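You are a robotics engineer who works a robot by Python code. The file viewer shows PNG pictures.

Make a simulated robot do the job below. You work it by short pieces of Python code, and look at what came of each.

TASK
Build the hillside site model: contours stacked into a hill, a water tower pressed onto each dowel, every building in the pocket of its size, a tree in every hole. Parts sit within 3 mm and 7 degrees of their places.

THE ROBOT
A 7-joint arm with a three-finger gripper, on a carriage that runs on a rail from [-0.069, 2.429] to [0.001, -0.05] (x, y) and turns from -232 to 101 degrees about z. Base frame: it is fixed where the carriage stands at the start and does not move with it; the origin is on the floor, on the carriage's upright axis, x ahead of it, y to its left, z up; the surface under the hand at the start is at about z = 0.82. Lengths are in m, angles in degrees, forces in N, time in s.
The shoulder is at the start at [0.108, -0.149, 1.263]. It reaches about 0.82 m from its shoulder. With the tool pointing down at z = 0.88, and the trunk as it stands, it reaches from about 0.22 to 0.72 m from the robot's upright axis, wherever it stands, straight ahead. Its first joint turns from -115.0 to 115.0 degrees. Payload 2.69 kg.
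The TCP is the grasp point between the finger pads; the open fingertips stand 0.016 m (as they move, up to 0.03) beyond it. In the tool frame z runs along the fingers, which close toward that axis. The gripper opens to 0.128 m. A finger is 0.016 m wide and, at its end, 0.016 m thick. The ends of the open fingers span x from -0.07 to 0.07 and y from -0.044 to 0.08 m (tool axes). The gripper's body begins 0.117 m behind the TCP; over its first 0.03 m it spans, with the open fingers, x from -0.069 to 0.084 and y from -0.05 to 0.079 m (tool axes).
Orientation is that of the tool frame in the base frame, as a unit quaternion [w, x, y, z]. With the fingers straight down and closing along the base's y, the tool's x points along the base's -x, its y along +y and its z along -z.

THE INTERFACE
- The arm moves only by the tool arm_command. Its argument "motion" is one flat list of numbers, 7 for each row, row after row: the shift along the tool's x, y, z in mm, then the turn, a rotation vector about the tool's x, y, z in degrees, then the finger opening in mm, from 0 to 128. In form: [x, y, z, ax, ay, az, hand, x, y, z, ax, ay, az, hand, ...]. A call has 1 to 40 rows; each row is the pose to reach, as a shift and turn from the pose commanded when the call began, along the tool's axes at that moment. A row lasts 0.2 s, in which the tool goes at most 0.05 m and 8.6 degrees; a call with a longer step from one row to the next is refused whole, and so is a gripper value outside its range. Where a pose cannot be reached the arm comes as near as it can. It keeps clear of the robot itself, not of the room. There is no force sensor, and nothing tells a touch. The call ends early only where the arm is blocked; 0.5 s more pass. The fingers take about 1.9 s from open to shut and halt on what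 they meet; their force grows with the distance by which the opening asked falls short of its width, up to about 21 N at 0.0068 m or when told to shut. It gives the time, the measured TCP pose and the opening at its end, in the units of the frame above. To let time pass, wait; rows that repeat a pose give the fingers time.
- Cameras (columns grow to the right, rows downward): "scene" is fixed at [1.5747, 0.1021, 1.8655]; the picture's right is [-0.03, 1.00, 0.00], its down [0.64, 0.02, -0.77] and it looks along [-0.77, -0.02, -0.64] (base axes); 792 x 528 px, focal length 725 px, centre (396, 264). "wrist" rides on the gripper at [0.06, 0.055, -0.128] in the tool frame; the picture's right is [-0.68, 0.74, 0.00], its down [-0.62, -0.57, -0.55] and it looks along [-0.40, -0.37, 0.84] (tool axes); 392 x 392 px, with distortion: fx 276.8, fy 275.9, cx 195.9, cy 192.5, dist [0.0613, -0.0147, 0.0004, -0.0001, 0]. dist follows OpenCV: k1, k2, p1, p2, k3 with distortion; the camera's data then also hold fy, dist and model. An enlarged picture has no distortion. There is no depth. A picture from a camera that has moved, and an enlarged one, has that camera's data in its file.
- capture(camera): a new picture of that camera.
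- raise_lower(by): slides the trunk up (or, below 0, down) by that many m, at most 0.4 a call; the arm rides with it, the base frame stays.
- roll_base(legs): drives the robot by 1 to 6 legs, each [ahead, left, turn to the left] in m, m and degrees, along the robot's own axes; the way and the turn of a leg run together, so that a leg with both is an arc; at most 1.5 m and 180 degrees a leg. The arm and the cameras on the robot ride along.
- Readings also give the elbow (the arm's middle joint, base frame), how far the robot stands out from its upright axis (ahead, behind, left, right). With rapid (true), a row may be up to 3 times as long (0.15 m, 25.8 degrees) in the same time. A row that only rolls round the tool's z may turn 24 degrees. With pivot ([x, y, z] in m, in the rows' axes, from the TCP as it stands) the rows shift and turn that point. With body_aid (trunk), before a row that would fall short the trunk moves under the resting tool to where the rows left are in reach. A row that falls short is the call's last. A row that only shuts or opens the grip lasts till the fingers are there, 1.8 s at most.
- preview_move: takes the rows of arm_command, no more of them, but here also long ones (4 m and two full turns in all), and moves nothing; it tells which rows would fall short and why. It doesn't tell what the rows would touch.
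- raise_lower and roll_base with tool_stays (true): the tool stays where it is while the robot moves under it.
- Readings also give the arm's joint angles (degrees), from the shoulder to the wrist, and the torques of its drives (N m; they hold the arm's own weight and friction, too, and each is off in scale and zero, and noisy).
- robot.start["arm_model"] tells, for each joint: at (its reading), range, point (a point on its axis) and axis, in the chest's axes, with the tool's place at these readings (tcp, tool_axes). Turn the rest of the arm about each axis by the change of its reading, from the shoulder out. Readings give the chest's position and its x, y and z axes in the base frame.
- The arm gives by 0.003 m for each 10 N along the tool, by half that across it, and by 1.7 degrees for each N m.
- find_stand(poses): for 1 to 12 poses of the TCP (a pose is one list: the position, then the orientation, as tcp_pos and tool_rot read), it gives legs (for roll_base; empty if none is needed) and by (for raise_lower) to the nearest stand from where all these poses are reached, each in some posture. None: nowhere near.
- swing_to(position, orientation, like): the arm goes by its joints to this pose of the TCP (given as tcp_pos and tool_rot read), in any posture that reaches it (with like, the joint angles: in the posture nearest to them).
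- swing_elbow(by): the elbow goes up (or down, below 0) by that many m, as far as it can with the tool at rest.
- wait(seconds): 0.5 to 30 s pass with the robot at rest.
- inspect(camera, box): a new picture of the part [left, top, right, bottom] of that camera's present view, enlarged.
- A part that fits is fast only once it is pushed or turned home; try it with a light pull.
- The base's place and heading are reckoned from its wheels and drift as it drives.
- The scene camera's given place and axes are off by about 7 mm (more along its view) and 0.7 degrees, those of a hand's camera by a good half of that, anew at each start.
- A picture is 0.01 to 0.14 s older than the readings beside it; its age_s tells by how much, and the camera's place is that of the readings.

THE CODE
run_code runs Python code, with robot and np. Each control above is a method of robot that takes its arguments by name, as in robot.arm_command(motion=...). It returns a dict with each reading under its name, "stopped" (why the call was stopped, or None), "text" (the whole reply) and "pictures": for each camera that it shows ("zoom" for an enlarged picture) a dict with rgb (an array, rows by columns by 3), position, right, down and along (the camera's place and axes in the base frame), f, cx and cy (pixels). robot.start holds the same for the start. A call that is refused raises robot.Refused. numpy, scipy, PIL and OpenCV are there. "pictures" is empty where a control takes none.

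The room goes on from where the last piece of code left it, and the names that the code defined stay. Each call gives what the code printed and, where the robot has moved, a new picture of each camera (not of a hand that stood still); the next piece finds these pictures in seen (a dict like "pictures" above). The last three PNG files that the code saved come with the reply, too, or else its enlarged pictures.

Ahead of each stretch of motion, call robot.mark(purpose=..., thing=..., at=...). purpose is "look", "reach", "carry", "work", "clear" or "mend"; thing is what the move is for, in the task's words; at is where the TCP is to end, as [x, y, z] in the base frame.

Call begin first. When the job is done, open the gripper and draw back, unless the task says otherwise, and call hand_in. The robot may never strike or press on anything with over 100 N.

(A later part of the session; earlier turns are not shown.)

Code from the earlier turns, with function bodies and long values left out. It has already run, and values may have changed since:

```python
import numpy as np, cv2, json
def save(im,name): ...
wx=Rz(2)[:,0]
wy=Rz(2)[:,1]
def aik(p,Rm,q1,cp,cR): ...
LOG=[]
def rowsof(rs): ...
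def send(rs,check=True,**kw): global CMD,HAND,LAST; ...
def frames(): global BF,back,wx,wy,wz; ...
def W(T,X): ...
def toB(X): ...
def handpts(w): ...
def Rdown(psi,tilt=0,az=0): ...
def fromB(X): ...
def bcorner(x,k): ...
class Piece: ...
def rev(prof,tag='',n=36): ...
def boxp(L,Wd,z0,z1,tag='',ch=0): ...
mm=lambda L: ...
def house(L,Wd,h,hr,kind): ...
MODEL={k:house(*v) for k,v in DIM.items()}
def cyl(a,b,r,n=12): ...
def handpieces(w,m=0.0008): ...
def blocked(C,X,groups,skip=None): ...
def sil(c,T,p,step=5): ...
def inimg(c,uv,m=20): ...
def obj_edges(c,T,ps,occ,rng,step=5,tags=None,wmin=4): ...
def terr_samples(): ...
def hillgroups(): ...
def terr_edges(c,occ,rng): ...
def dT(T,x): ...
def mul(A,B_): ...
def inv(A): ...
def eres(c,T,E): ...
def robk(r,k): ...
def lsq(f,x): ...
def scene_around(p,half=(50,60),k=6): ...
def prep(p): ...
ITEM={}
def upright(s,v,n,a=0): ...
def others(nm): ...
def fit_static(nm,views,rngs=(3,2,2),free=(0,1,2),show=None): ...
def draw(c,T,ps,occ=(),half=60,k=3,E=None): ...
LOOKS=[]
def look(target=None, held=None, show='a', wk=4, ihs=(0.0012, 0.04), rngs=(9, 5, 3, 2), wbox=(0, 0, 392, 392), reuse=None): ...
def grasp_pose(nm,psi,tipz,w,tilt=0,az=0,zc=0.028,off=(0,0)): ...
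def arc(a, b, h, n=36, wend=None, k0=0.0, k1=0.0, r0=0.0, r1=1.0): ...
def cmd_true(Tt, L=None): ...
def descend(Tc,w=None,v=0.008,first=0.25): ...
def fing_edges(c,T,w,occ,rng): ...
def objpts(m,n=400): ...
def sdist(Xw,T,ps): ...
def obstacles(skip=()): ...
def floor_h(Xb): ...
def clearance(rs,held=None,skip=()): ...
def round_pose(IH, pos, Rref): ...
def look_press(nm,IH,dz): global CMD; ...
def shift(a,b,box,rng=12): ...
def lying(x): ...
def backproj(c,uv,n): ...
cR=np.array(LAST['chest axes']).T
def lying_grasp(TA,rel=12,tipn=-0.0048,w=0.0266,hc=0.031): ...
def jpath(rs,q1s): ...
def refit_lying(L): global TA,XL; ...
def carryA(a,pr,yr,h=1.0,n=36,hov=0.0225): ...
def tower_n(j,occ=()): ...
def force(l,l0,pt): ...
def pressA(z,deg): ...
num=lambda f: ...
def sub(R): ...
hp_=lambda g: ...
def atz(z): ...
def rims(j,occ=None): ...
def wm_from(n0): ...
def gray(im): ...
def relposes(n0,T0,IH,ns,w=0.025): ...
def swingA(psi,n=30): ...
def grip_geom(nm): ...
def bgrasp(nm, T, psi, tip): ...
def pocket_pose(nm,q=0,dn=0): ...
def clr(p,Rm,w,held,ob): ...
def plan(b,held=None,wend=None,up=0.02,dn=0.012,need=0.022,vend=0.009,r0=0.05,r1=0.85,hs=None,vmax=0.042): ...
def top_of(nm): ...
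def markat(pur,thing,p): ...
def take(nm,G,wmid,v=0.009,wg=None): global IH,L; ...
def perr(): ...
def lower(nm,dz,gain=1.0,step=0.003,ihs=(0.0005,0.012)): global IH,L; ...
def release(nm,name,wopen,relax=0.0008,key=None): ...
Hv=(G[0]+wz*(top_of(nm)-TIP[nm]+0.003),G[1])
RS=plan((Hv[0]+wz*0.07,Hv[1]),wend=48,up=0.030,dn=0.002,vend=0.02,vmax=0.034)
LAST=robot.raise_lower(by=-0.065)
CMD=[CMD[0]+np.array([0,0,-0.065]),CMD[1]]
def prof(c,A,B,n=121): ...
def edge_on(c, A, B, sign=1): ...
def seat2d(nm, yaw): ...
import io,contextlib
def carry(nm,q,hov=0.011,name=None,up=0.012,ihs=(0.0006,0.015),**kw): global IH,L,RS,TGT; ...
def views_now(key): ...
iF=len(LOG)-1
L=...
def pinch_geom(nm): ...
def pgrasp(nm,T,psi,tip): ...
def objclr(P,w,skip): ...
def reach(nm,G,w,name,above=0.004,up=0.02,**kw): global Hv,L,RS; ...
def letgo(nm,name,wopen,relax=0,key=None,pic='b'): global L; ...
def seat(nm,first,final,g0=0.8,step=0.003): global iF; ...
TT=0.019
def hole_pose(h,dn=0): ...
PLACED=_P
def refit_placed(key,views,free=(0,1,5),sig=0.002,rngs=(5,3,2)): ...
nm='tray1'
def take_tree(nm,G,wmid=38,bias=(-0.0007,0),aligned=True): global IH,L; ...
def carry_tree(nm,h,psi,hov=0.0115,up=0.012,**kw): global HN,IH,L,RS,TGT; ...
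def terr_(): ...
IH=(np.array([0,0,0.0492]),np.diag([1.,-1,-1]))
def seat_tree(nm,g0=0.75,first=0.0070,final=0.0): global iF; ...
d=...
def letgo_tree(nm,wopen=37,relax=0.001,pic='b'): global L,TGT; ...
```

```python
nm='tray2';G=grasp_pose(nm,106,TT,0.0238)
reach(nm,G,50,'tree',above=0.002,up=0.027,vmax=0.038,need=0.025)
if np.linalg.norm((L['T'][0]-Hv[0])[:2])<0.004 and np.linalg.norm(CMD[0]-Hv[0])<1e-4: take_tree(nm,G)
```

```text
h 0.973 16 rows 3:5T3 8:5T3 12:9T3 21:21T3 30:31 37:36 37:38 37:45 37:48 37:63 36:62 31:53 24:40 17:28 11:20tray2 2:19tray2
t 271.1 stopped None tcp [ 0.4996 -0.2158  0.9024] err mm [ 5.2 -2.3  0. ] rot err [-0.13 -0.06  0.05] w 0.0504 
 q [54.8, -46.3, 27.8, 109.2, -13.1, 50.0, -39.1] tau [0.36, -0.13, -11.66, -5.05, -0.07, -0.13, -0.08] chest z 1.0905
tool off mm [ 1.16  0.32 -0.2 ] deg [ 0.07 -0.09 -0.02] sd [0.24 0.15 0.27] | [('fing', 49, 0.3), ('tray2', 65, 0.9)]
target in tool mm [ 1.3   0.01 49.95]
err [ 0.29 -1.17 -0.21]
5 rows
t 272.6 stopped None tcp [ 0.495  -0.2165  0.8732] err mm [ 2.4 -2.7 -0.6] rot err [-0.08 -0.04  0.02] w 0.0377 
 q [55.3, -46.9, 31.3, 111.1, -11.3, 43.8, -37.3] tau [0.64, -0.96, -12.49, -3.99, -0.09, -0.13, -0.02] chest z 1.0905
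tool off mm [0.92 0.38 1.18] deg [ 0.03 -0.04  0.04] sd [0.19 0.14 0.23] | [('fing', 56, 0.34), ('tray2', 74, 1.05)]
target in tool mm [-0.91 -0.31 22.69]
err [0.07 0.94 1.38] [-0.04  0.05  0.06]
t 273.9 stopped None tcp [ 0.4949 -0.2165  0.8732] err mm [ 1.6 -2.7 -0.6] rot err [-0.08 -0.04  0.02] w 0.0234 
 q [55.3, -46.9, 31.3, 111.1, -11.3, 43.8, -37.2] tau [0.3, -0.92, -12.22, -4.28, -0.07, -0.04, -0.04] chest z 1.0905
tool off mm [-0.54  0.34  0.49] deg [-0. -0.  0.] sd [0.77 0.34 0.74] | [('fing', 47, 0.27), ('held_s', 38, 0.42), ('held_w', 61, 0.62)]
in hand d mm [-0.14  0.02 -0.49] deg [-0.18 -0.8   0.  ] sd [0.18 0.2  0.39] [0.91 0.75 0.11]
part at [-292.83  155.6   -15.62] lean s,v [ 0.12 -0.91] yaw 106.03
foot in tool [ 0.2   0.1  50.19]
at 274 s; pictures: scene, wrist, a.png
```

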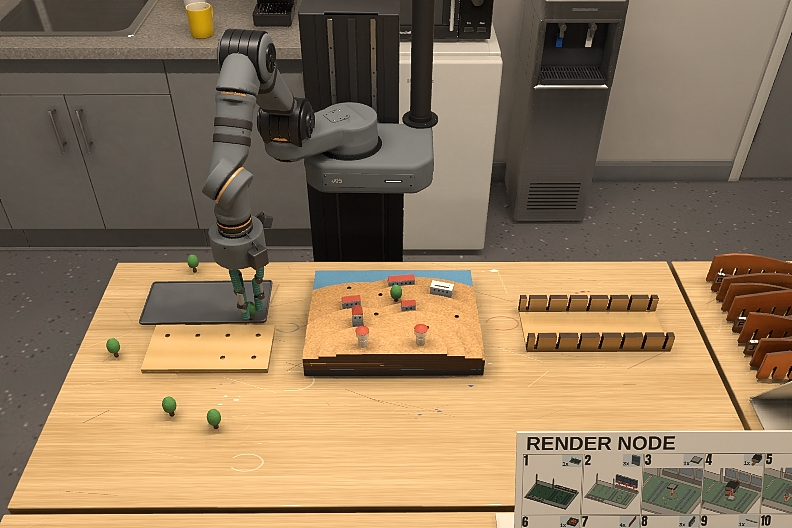

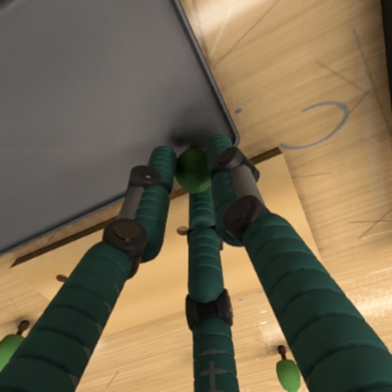

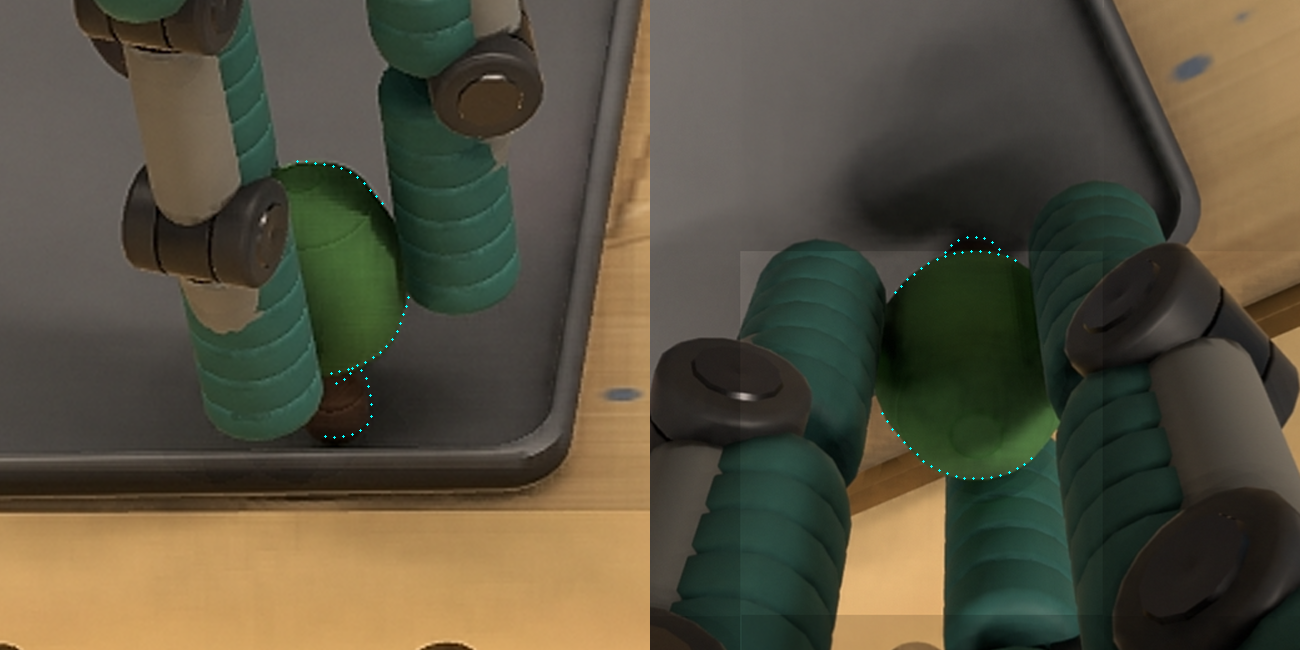

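```python
def align_IH(): 
    global IH
    IH=(np.array([0,0,IH[0][2]]),np.diag([1.,-1,-1]))
align_IH();d=carry_tree(nm,'T2',111)
```

```text
h 0.965 15 rows 2:2floor 11:13floor 24:38 32:66 36:83 36:70 36:51 36:36 36:35 33:33 27:28 20:21T3 15:15T3 7:7floor 2:5floor
t 277.2 stopped None tcp [0.4455 0.0492 0.907 ] err mm [ 2.3 -1.7 -1. ] rot err [ 0.03 -0.26 -0.19] w 0.0234 
 q [32.5, -66.6, 20.2, 121.9, -11.5, 43.6, 0.8] tau [0.37, -0.63, -10.36, -4.31, -0.17, -0.09, -0.02] chest z 1.0919
tool off mm [ 0.1   1.41 -0.43] deg [ 0.17 -0.25 -0.23] sd [0.11 0.13 0.2 ] | [('fing', 49, 0.22), ('terr', 26, 0.73), ('towerB', 13, 1.42), ('towerA', 15, 0.84), ('P5', 33, 0.23), ('P4', 75, 0.32), ('P1', 223, 0.65), ('P2', 26, 0.16), ('T3', 30, 0.81), ('held_s', 25, 0.27), ('held_w', 65, 0.73)]
in hand d mm [-0.05  0.06 -0.25] deg [-0.11 -0.31  0.  ] sd [0.14 0.14 0.27] [0.53 0.47 0.11]
part at [-25.43 197.32  17.32] lean s,v [-0.15 -0.07] yaw 110.78
foot in tool [ 0.08  0.11 49.94]
foot vs hole [ 1.62 -0.25 11.32]
at 277 s; pictures: scene, wrist, a.png
```

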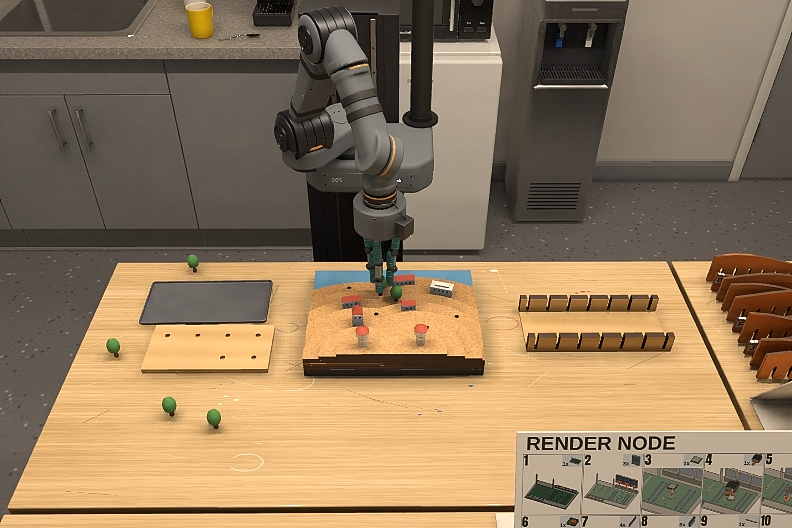

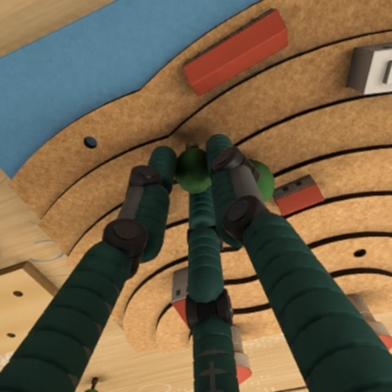

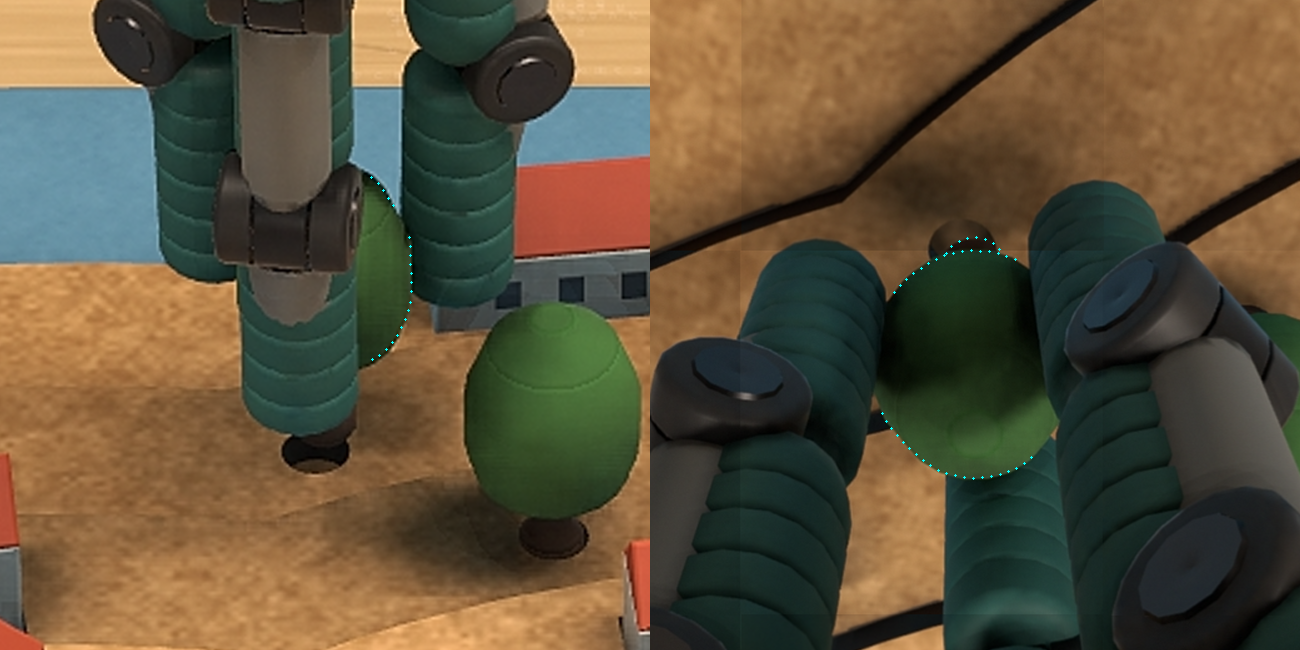

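```python
def seat_tree(nm,d):
    global iF
    iF=len(LOG)-1;ih=(0.0003,0.008)
    for lev,g in ((0.0075,0.9),(0.0066,0.75),(0.0064,0.7)):
        if np.linalg.norm(d[:2])<(0.0004 if lev==0.0075 else 0.0007):break
        lower(nm,lev,gain=g,ihs=ih);d=terr_()
    e=np.linalg.norm(d[:2])
    if e>0.0009: print('off');return False
    lower(nm,-0.0007,gain=0.6 if e>0.0004 else 0,ihs=ih);d=terr_()
    print('force',force(LOG[-1][1],LOG[iF][1],L['To'][0])[0][:2]);return d[2]<0.0018
if seat_tree(nm,d): ok=letgo_tree(nm,relax=0.0006)
```

```text
t 277.9 stopped None tcp [0.4462 0.0486 0.903 ] err mm [ 3.2 -1.  -1.2] rot err [-0.39 -0.31  0.08] w 0.0234 
 q [32.3, -66.6, 20.8, 122.1, -12.1, 43.0, 1.2] tau [0.52, -1.21, -10.67, -4.06, -0.04, -0.13, -0.02] chest z 1.0919
tool off mm [ 0.6   1.33 -0.59] deg [-0.13 -0.22  0.11] sd [0.1  0.12 0.18] | [('fing', 54, 0.22), ('terr', 26, 0.31), ('towerB', 5, 0.91), ('towerA', 14, 0.79), ('P5', 34, 0.38), ('P4', 80, 0.33), ('P1', 231, 0.59), ('P2', 22, 0.49), ('T3', 31, 0.85), ('held_s', 25, 0.34), ('held_w', 65, 0.74)]
in hand d mm [ 0.04  0.01 -0.08] deg [-0.04 -0.08  0.  ] sd [0.12 0.12 0.21] [0.41 0.39 0.11]
part at [-27.25 197.16  13.42] lean s,v [ 0.27 -0.14] yaw 111.31
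vs target: along,across,up [-0.3   0.32  7.42] rot [ 0.21 -0.23  0.31]
foot vs hole [-0.19 -0.4   7.42]
t 279.1 stopped None tcp [0.4458 0.0502 0.8963] err mm [3.1 0.6 0.2] rot err [-0.2  -0.28 -0.32] w 0.0234 
 q [32.8, -66.9, 21.7, 122.8, -10.8, 40.8, 1.5] tau [0.44, -0.88, -9.17, -3.53, -0.06, -0.23, -0.01] chest z 1.092
tool off mm [0.2  1.34 1.05] deg [ 0.14 -0.2  -0.23] sd [0.08 0.11 0.17] | [('fing', 51, 0.26), ('terr', 26, 0.43), ('towerB', 1, 1.6), ('towerA', 13, 0.55), ('P5', 39, 0.25), ('P4', 76, 0.16), ('P1', 237, 0.2), ('P2', 20, 0.45), ('T3', 27, 0.79), ('held_s', 26, 0.29), ('held_w', 54, 0.68)]
in hand d mm [ 0.09  0.02 -0.11] deg [-0.11 -0.13 -0.  ] sd [0.13 0.12 0.21] [0.43 0.43 0.11]
part at [-26.85 197.97   7.06] lean s,v [-0.22 -0.23] yaw 110.79
vs target: along,across,up [ 0.31 -0.34  1.06] rot [-0.29 -0.13 -0.21]
foot vs hole [0.2  0.41 1.06]
force [3.9 4.7]
t 279.9 stopped None tcp [0.4458 0.0502 0.8961] err mm [ 3.1  0.6 -0.6] rot err [-0.2  -0.28 -0.32] w 0.0368 
 q [32.9, -66.9, 21.7, 122.8, -10.8, 40.8, 1.6] tau [0.24, -0.76, -10.36, -4.36, -0.07, -0.08, -0.04] chest z 1.0919
T2 [-27.06 197.56   7.17] yaw -0.0 lean [-0.6 -0.3] [(29, 0.32), (173, 0.49)]
lean 0.6 dz 1.17
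at 280 s; pictures: scene, wrist, a.png, b.png
```

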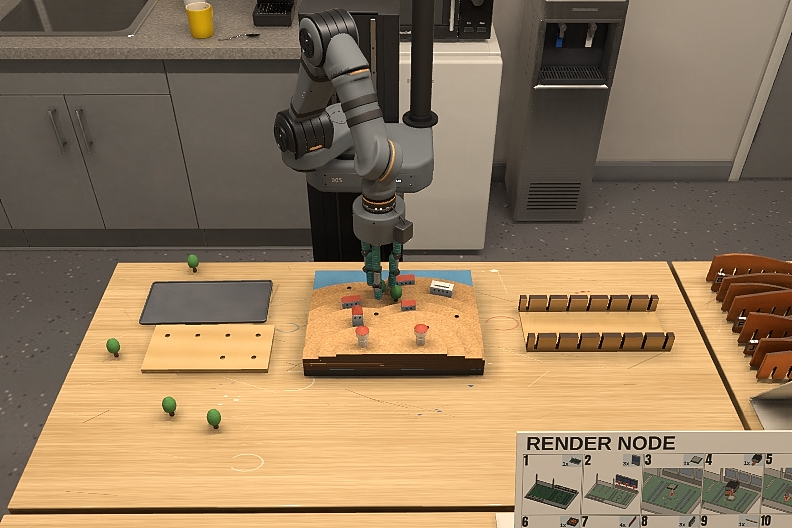

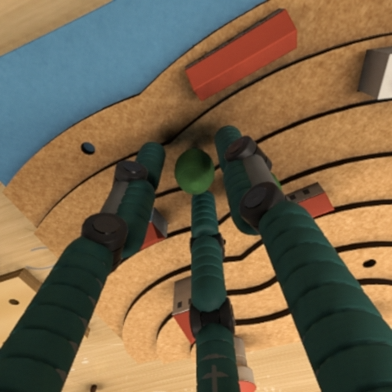

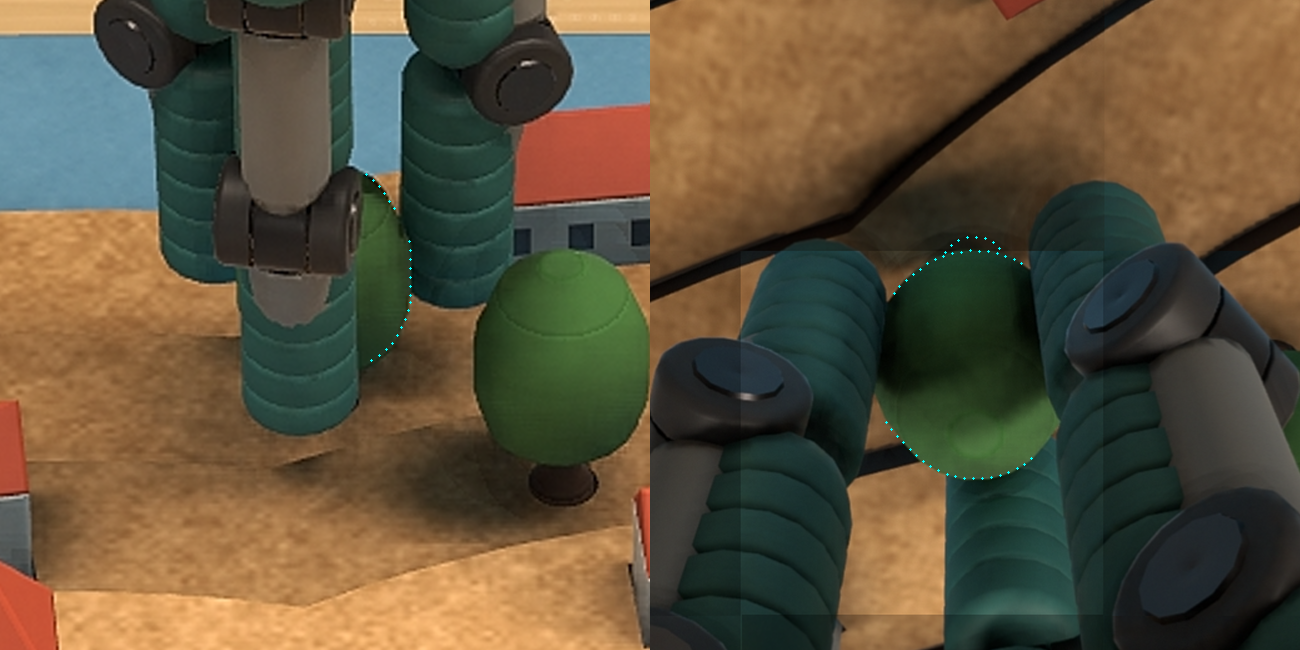

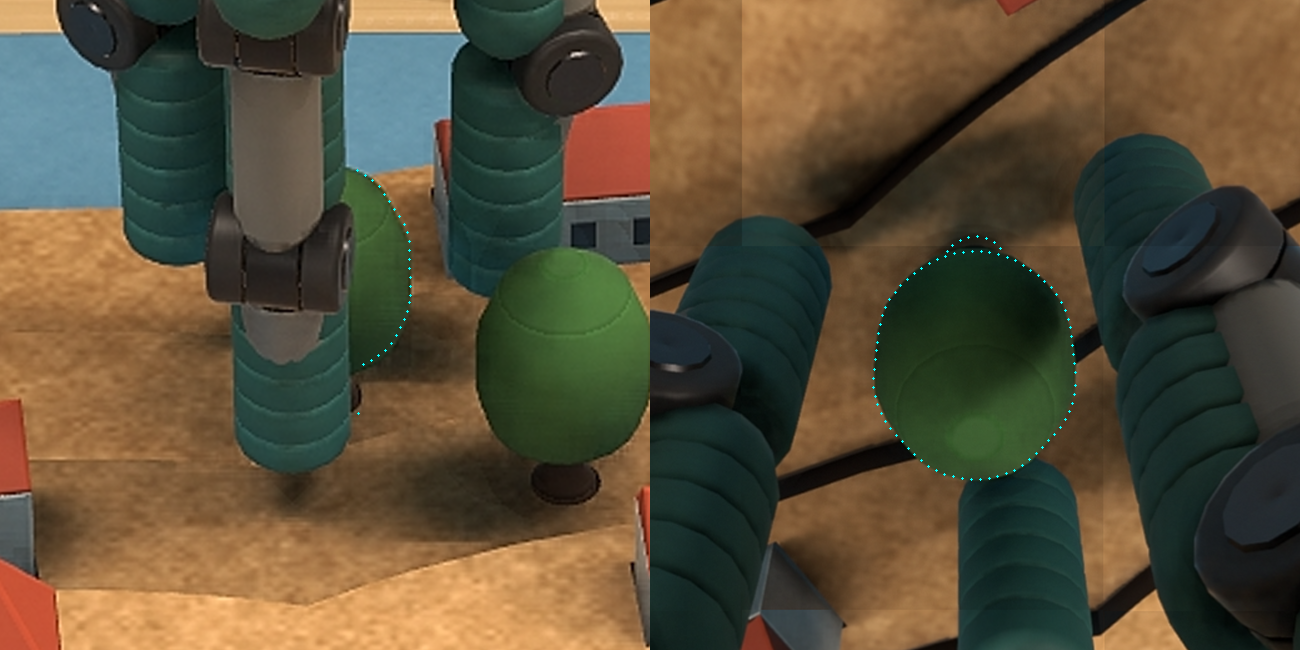

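```python
nm='edge';G=grasp_pose(nm,122,TT,0.0238)
reach(nm,G,52,'tree',above=0.006,up=0.027,vmax=0.036,need=0.025)
```

```text
h 0.969 20 rows 3:5T2 9:5T2 13:11T2 22:23 31:32 34:50 34:58 34:59 34:74 34:105 34:110 34:108 34:97 34:74 34:60 29:52 23:42 17:31 11:23 2:21edge
t 284.2 stopped None tcp [ 0.3442 -0.3675  0.9002] err mm [ 2.8 -1.7 -1.8] rot err [-0.11 -0.06 -0.1 ] w 0.0519 
 q [79.9, -45.0, 21.7, 120.8, -11.2, 43.5, -79.4] tau [0.0, -0.94, -10.73, -4.02, -0.05, -0.11, -0.01] chest z 1.0901
tool off mm [-1.04  0.67 -1.1 ] deg [-0.03  0.04 -0.07] sd [0.24 0.15 0.24] | [('fing', 60, 0.3), ('edge', 66, 0.46)]
target in tool mm [-0.55 -1.13 52.96]
err [ 0.7   1.02 -1.1 ]
at 284 s; pictures: scene, wrist, a.png
```

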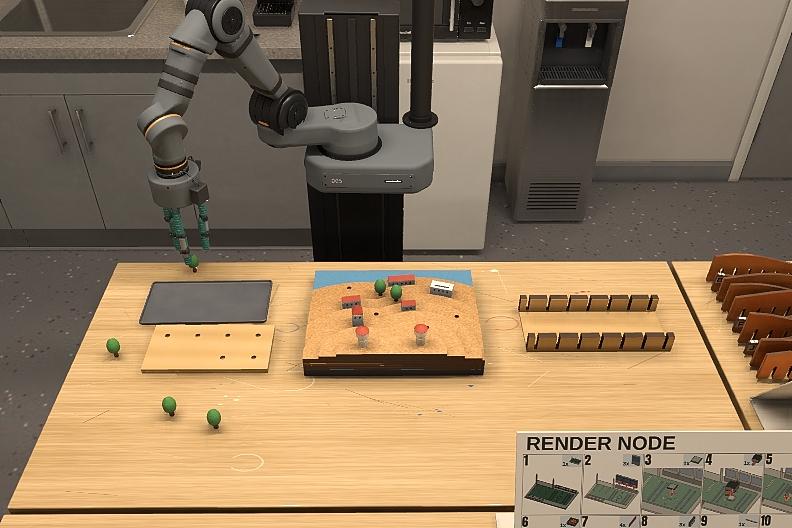

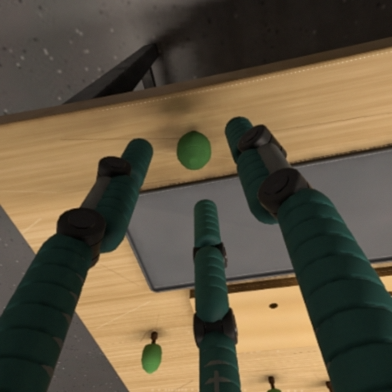

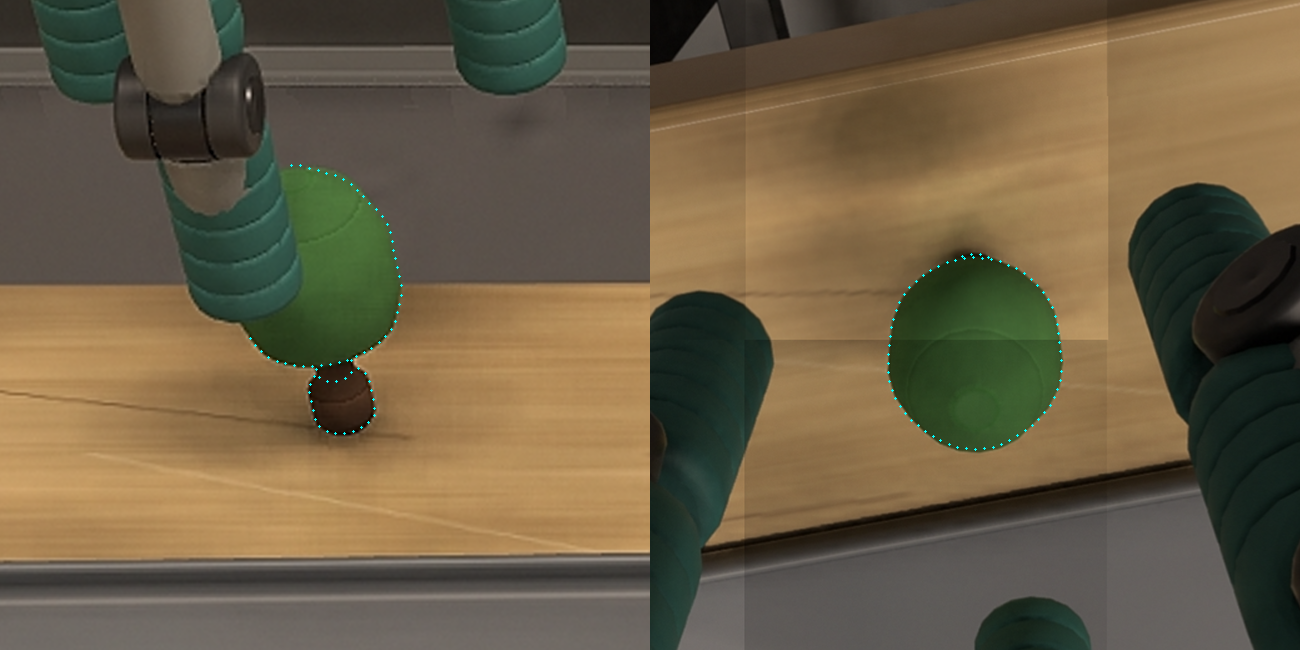

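```python
take_tree(nm,G,wmid=41,bias=(-0.0012,0))
```

```text
6 rows
t 285.6 stopped None tcp [ 0.3465 -0.3679  0.8707] err mm [ 5.3 -1.4  0.4] rot err [-0.07  0.13 -0.16] w 0.0418 
 q [79.9, -45.3, 26.4, 122.2, -9.3, 36.4, -77.2] tau [0.36, -0.79, -10.96, -3.95, -0.05, -0.11, -0.03] chest z 1.0901
tool off mm [0.57 1.27 0.6 ] deg [ 0.01 -0.05 -0.07] sd [0.19 0.12 0.21] | [('fing', 69, 0.24), ('edge', 74, 1.0)]
target in tool mm [ 0.7  -0.25 23.01]
err [ 0.56 -0.43  1.7 ] [ 0.05 -0.09 -0.01]
t 287.0 stopped None tcp [ 0.3453 -0.3685  0.8725] err mm [ 4.4 -1.6  2.2] rot err [-0.19 -0.27  0.34] w 0.0234 
 q [80.3, -45.3, 26.4, 122.4, -8.8, 35.9, -78.1] tau [0.38, -0.81, -10.79, -3.9, -0.1, -0.05, -0.05] chest z 1.0901
tool off mm [-0.    0.3  -0.07] deg [ 0.   -0.05  0.  ] sd [0.79 0.36 0.71] | [('fing', 61, 0.22), ('held_s', 37, 0.47), ('held_w', 66, 0.93)]
in hand d mm [-0.18 -0.12 -0.35] deg [-0.9  -1.07 -0.  ] sd [0.19 0.2  0.4 ] [0.48 0.59 0.11]
part at [-441.61  311.55  -19.55] lean s,v [-0.23 -1.29] yaw 122.08
foot in tool [ 0.28  0.27 50.65]
at 287 s; pictures: scene, wrist, a.png
```

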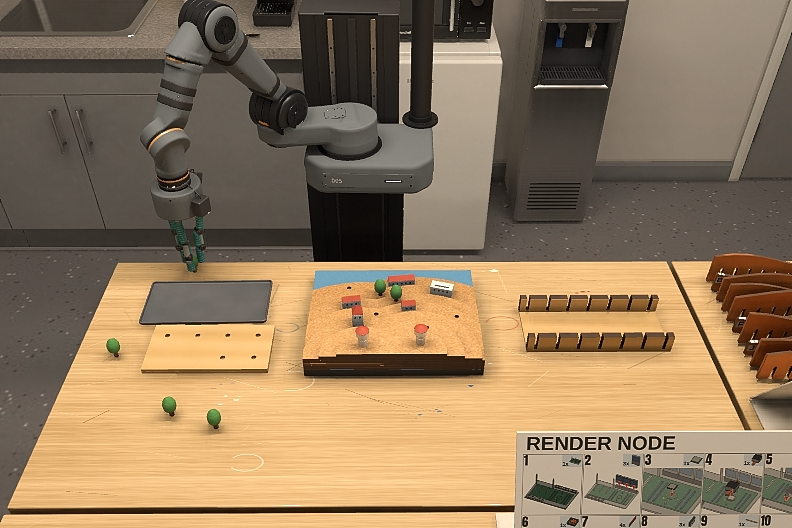

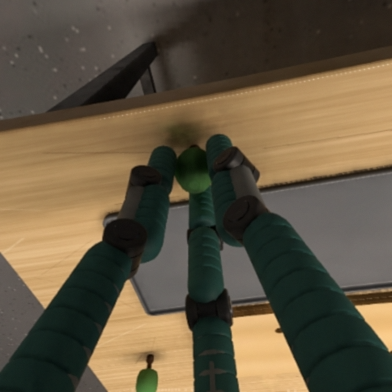

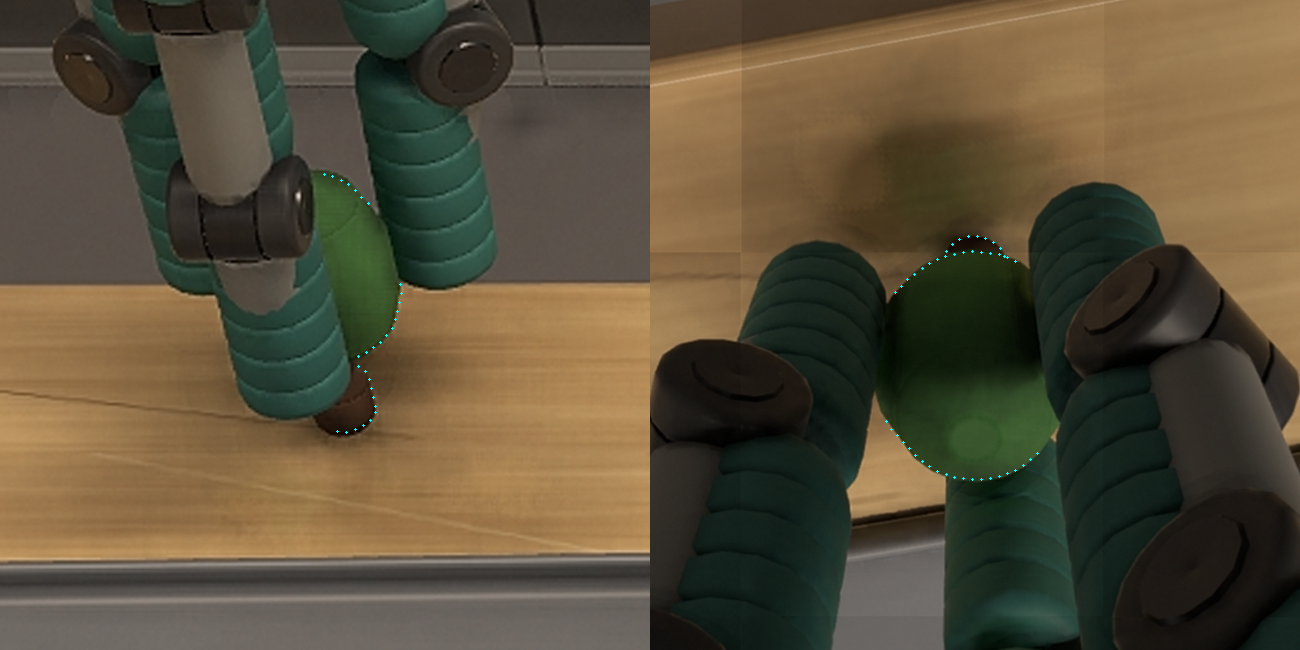

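```python
def carry_tree(nm,h,psi,hov=0.0115,up=0.012,pre=(0.0004,0.0012),**kw):
    global L,IH,RS,TGT,HN
    HN=h;T0=hole_pose(h);P=round_pose(IH,T0[0],Rdown(psi));TGT=mul(P,IH)
    RS=plan((P[0]+wz*hov-wx*pre[0]-wy*pre[1],P[1]),held=(nm,IH),up=up,vend=0.007,**{**dict(dn=0.022,need=0.025,vmax=0.038),**kw})
    markat('carry','tree',P[0])
    if not send(RS):return
    LOOKS.clear();L=look(held=(nm,IH),ihs=(0.0005,0.012));IH=L['IH'];print('foot in tool',np.round(IH[0]*1000,2));return terr_()
align_IH();d=carry_tree(nm,'T4a',132,dn=0.035)
```

```text
h 1.001 21 rows 2:3floor 12:15floor 26:42 34:75 36:98 36:106 36:112 36:116 36:118 36:101 36:89 36:70 36:58 36:43 36:38 32:30 24:22 19:15P5 13:12P5 6:7floor 2:5floor
t 291.5 stopped None tcp [0.518  0.0424 0.92  ] err mm [ 3.7 -1.6 -0.5] rot err [-0.06 -0.16 -0.23] w 0.0234 
 q [32.4, -59.0, 27.5, 104.2, -14.8, 56.1, -31.5] tau [0.74, -0.68, -12.4, -4.8, -0.02, -0.14, -0.07] chest z 1.0906
tool off mm [0.19 0.89 0.94] deg [ 0.11  0.04 -0.21] sd [0.1  0.11 0.16] | [('fing', 70, 0.32), ('terr', 13, 0.78), ('towerA', 43, 0.67), ('P4', 116, 0.17), ('P3', 149, 0.27), ('T3', 84, 0.57), ('T2', 84, 0.45), ('held_s', 27, 0.4), ('held_w', 65, 0.96)]
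in hand d mm [-0.11  0.06 -0.42] deg [-0.64 -0.71 -0.  ] sd [0.13 0.13 0.24] [0.51 0.5  0.11]
part at [-34.77 126.9   30.86] lean s,v [-0.11 -0.99] yaw 131.79
foot in tool [ 0.2   0.34 50.23]
foot vs hole [-0.09  0.59 12.86]
at 292 s; pictures: scene, wrist, a.png
```

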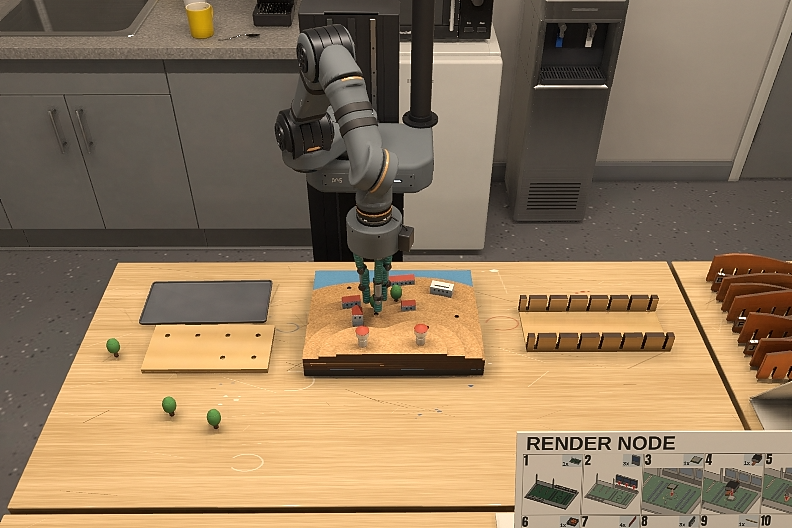

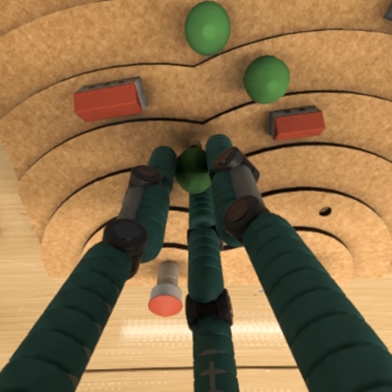

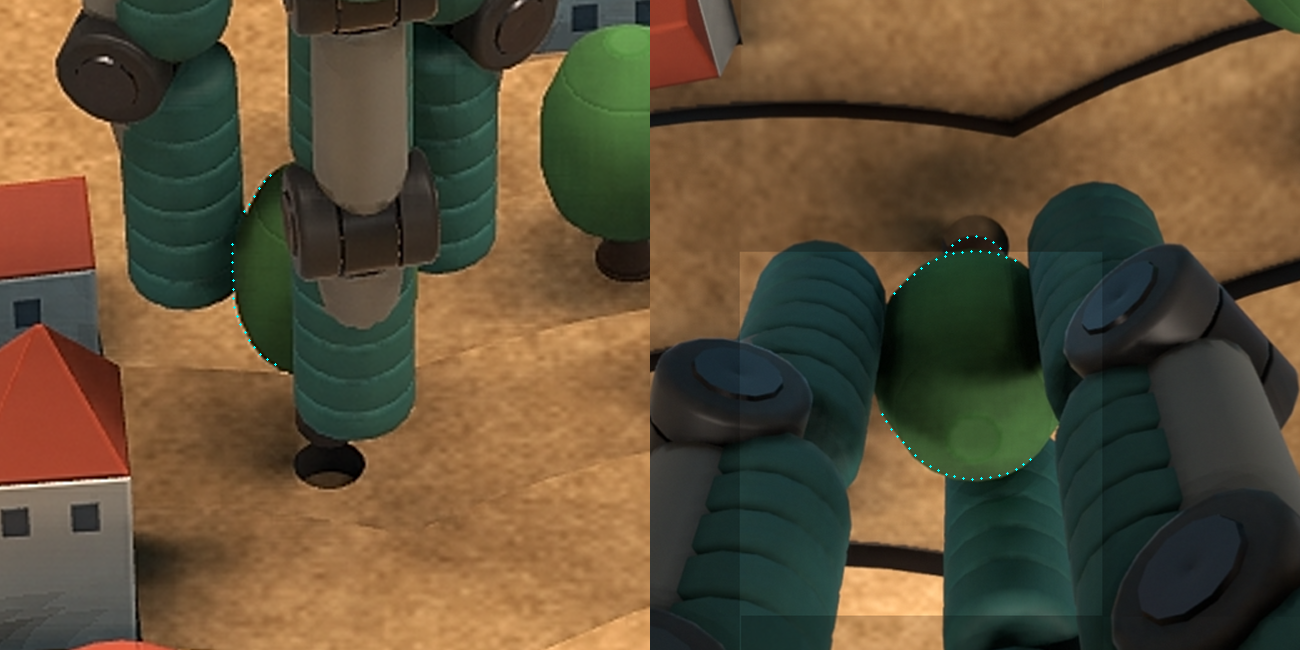

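```python
def relook():
    global L,IH
    align_IH();L=look(held=(nm,IH),ihs=(0.0003,0.003),reuse=L,s_from=0,show=None);IH=L['IH'];return terr_()
def seat_tree(nm,d):
    global iF
    iF=len(LOG)-1;ih=(0.0003,0.003)
    for lev,g in ((0.0075,0.9),(0.0066,0.75),(0.0064,0.7)):
        if lev!=0.0075 and np.linalg.norm(d[:2])<0.0007:break
        lower(nm,lev,gain=g if np.linalg.norm(d[:2])>0.0004 else 0,ihs=ih);d=terr_()
    e=np.linalg.norm(d[:2])
    if e>0.0009: print('off');return False
    lower(nm,-0.0007,gain=0.6 if e>0.0004 else 0,ihs=ih);d=terr_()
    print('force',force(LOG[-1][1],LOG[iF][1],L['To'][0])[0][:2]);return d[2]<0.0018
d=relook()
if seat_tree(nm,d): ok=letgo_tree(nm,relax=0.0006)
```

```text
tool off mm [0.2  0.89 0.91] deg [ 0.11  0.04 -0.21] sd [0.1  0.11 0.16] | [('fing', 70, 0.32), ('terr', 13, 0.86), ('towerA', 43, 0.66), ('P4', 116, 0.16), ('P3', 150, 0.25), ('T3', 84, 0.61), ('T2', 84, 0.47), ('held_s', 27, 0.38), ('held_w', 66, 1.29)]
in hand d mm [-0.12  0.08 -0.07] deg [-0.05 -0.05  0.  ] sd [0.13 0.13 0.2 ] [0.17 0.17 0.11]
part at [-34.75 126.52  30.89] lean s,v [-0.12 -0.1 ] yaw 131.79
foot vs hole [-0.07  0.2  12.89]
t 292.4 stopped None tcp [0.5169 0.0417 0.9148] err mm [ 2.6 -2.3 -0.3] rot err [ 0.04 -0.12 -0.23] w 0.0234 
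 q [32.6, -59.1, 28.4, 104.6, -14.4, 54.7, -31.2] tau [0.82, -0.99, -12.38, -4.5, -0.21, -0.09, 0.02] chest z 1.0906
tool off mm [ 0.46  0.44 -0.35] deg [ 0.18  0.08 -0.22] sd [0.09 0.1  0.15] | [('fing', 69, 0.22), ('terr', 13, 0.56), ('towerA', 45, 0.89), ('P4', 121, 0.24), ('P3', 154, 0.14), ('T3', 87, 0.5), ('T2', 83, 0.5), ('held_s', 28, 0.28), ('held_w', 64, 1.28)]
in hand d mm [ 0.08 -0.18 -0.07] deg [-0.04 -0.04  0.  ] sd [0.13 0.14 0.21] [0.17 0.17 0.11]
part at [-35.34 126.27  24.31] lean s,v [-0.19 -0.19] yaw 131.78
vs target: along,across,up [0.41 0.52 6.31] rot [-0.27 -0.02 -0.22]
foot vs hole [-0.66 -0.05  6.31]
t 293.5 stopped None tcp [0.5184 0.0434 0.9089] err mm [ 4.2 -1.1  0.8] rot err [-0.4   0.15  0.25] w 0.0234 
 q [32.1, -59.1, 29.3, 104.5, -14.8, 54.1, -30.7] tau [0.48, -1.33, -12.0, -4.58, -0.19, -0.36, 0.01] chest z 1.0907
tool off mm [1.   1.59 1.39] deg [-0.2   0.23  0.14] sd [0.08 0.08 0.14] | [('fing', 68, 0.23), ('terr', 13, 0.38), ('towerA', 53, 1.1), ('P5', 10, 0.58), ('P4', 125, 0.38), ('P3', 159, 0.22), ('T3', 90, 0.58), ('T2', 84, 0.64), ('held_s', 26, 0.15), ('held_w', 54, 1.01)]
in hand d mm [-0.06 -0.01 -0.07] deg [-0.02 -0.03  0.  ] sd [0.14 0.14 0.21] [0.17 0.17 0.11]
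part at [-34.1  125.83  19.12] lean s,v [ 0.3  -0.28] yaw 132.27
vs target: along,across,up [-0.75 -0.1   1.12] rot [ 0.04 -0.41  0.27]
foot vs hole [ 0.57 -0.49  1.12]
force [1.1 1.2]
t 294.0 stopped None tcp [0.5166 0.0442 0.9078] err mm [ 2.4 -0.3 -0.9] rot err [-0.44 -0.36  0.25] w 0.0368 
 q [32.4, -59.7, 29.0, 105.2, -14.8, 53.0, -29.8] tau [0.52, -0.64, -12.22, -5.21, -0.08, -0.02, -0.1] chest z 1.0906
T4a [-34.68 126.32  19.02] yaw 0.0 lean [ 1.2 -0.6] [(33, 0.21), (177, 0.42)]
lean 1.4 dz 1.02
at 294 s; pictures: scene, wrist, a.png, b.png
```

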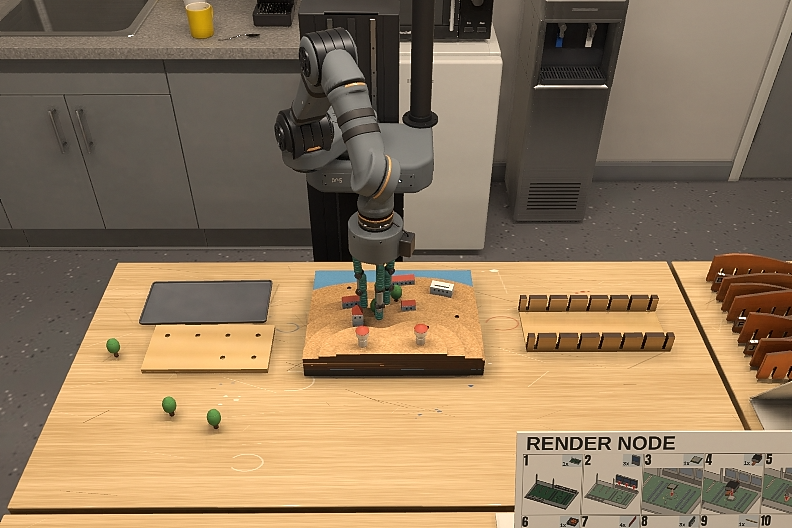

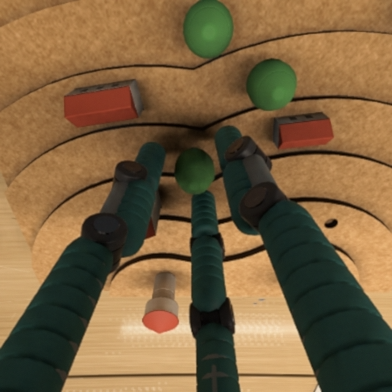

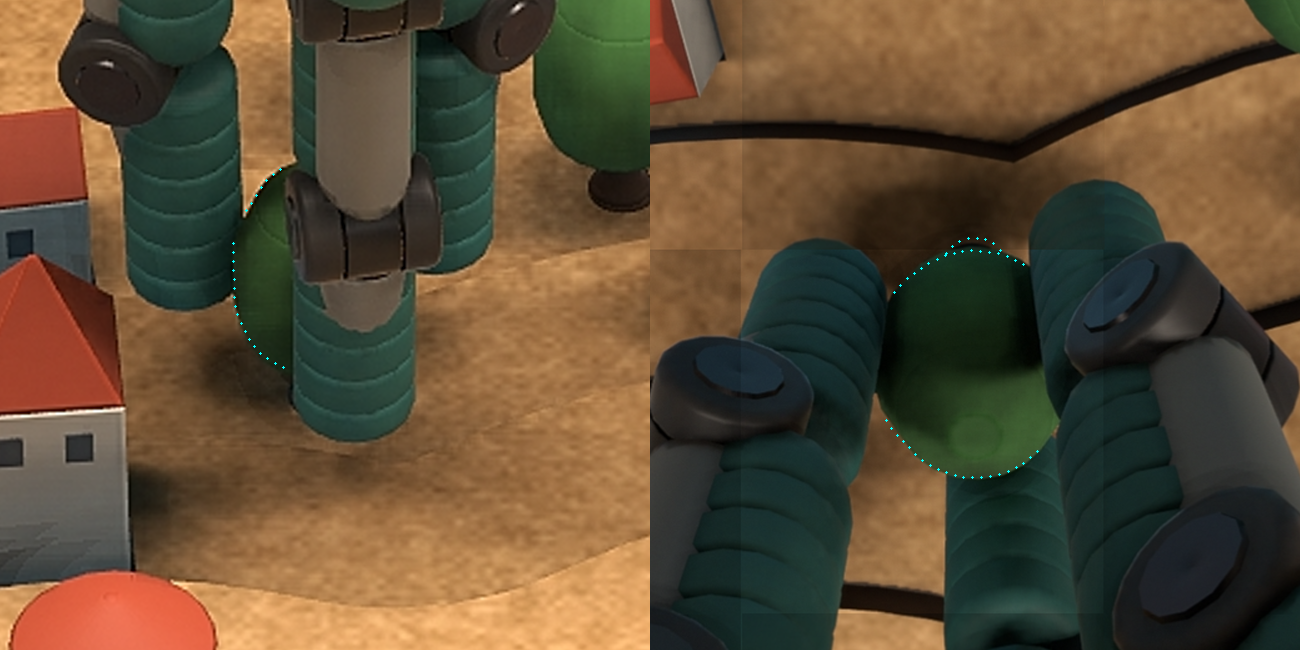

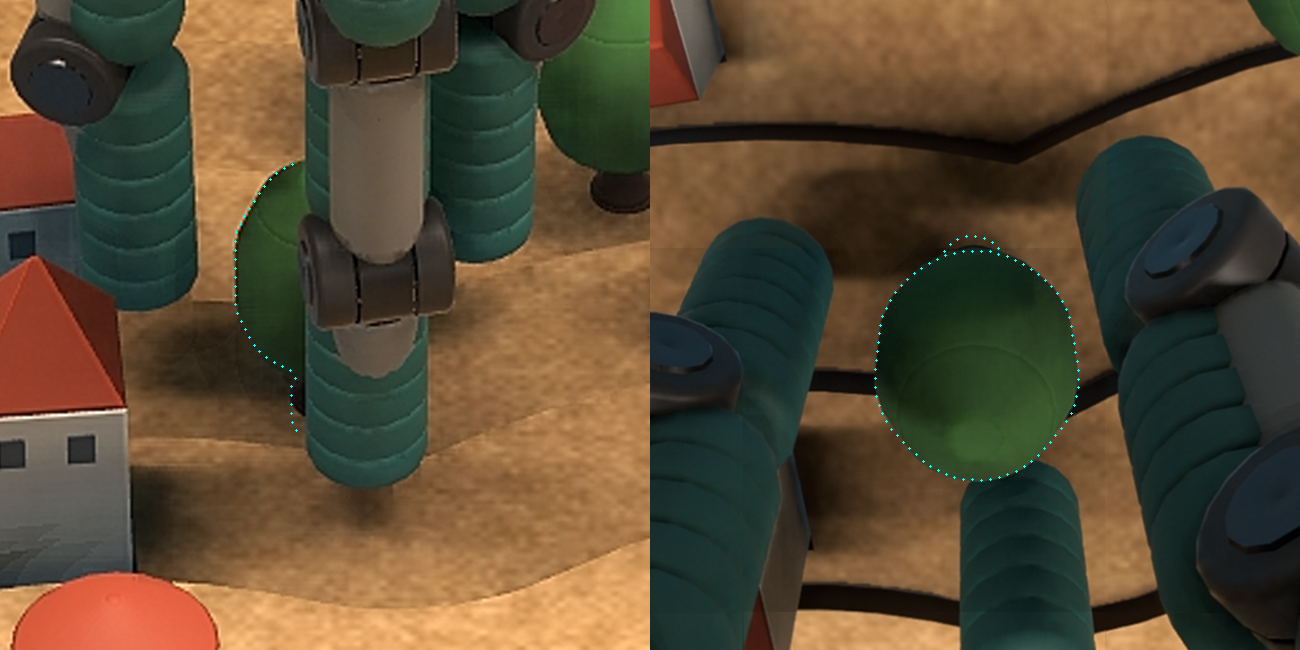

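```python
cp=np.array(LAST['chest position']);J1=cp+cR@np.array([0.06,0,0])
for k_,tilts in (('right',(6,9,12)),('far1',(13,16,19)),('far2',(13,16,19))):
    dxy=ITEM[k_][1][0]-J1;az=np.degrees(np.arctan2(dxy@wy,dxy@wx))
    for t in tilts:
        Gk=grasp_pose(k_,az+180,TT,0.0238,tilt=t,az=az);Hk=(Gk[0]-Gk[1][:,2]*0.032,Gk[1])
        best=[(q1,[round(q[3]) for q in aik(*X,q1,cp,cR)][:1]) for X in (Gk,) for q1 in range(0,110,10)]
        X=toB(W(Gk,handpts(0.044)))
        print(k_,round(az),t,[b for b in best if b[1]],'floor',round((X[:,2]-floor_h(X)).min()*1000,1),robot.preview_move(motion=rowsof([(CMD[0]+wz*0.06,CMD[1],40),(Hk[0]+wz*0.05,Hk[1],50),(*Hk,50),(*Gk,44),(Gk[0]+wz*0.04,Gk[1],44)]))['text'][:150])
```

```text
right -40 6 [(10, [25]), (20, [44]), (30, [50]), (40, [52]), (50, [49]), (60, [40])] floor 15.9 every row is in reach
right -40 9 [(10, [45]), (20, [56]), (30, [61]), (40, [62]), (50, [59]), (60, [53]), (70, [40])] floor 14.2 every row is in reach
right -40 12 [(0, [43]), (10, [57]), (20, [65]), (30, [69]), (40, [70]), (50, [68]), (60, [62]), (70, [53]), (80, [35])] floor 12.5 every row is in reach
far1 -24 13 [(10, [37]), (20, [42]), (30, [40]), (40, [30])] floor 11.9 every row is in reach
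far1 -24 16 [(0, [42]), (10, [51]), (20, [54]), (30, [53]), (40, [47]), (50, [33])] floor 10.2 every row is in reach
far1 -24 19 [(0, [54]), (10, [61]), (20, [63]), (30, [62]), (40, [58]), (50, [49]), (60, [28])] floor 8.6 every row is in reach
far2 -17 13 [(0, [37]), (10, [44]), (20, [44]), (30, [38])] floor 11.5 every row is in reach
far2 -17 16 [(0, [51]), (10, [55]), (20, [56]), (30, [51]), (40, [42])] floor 9.9 every row is in reach
far2 -17 19 [(0, [61]), (10, [64]), (20, [64]), (30, [61]), (40, [54]), (50, [40])] floor 8.3 every row is in reach
at 294 s; pictures: scene, wrist
```

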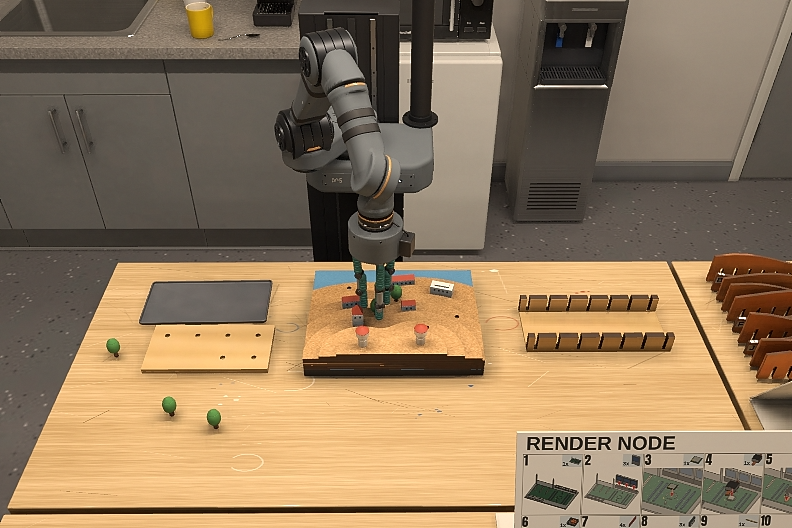

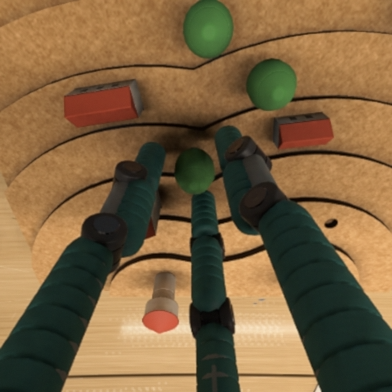

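```python
nm='right';G=grasp_pose(nm,140,TT,0.0238,tilt=7,az=-40)
reach(nm,G,54,'tree',above=0.008,up=0.036,vmax=0.038,need=0.025)
```

```text
h 1.02 23 rows 3:5T4a 9:5T4a 14:11T4a 24:27 32:35 34:26 36:59 36:76 36:77 36:98 36:125 36:148 36:147 36:145 36:142 36:113 36:100 35:85 29:62 22:44 15:33 11:25 2:24
t 299.1 stopped None tcp [ 0.5977 -0.4574  0.9031] err mm [ 3.2 -2.4 -0.3] rot err [ 0.02 -0.04  0.09] w 0.0539 
 q [49.9, -15.3, 57.6, 49.2, -22.4, 78.1, -107.9] tau [-0.05, -0.89, -17.7, -6.31, -0.06, -0.34, 0.01] chest z 1.0907
tool off mm [ 0.89 -0.46  0.22] deg [ 0.09  0.   -0.09] sd [0.25 0.16 0.22] | [('fing', 87, 0.27), ('right', 67, 0.9)]
target in tool mm [ 0.26  0.94 55.98]
err [-0.48 -0.88  0.22]
at 299 s; pictures: scene, wrist, a.png
```

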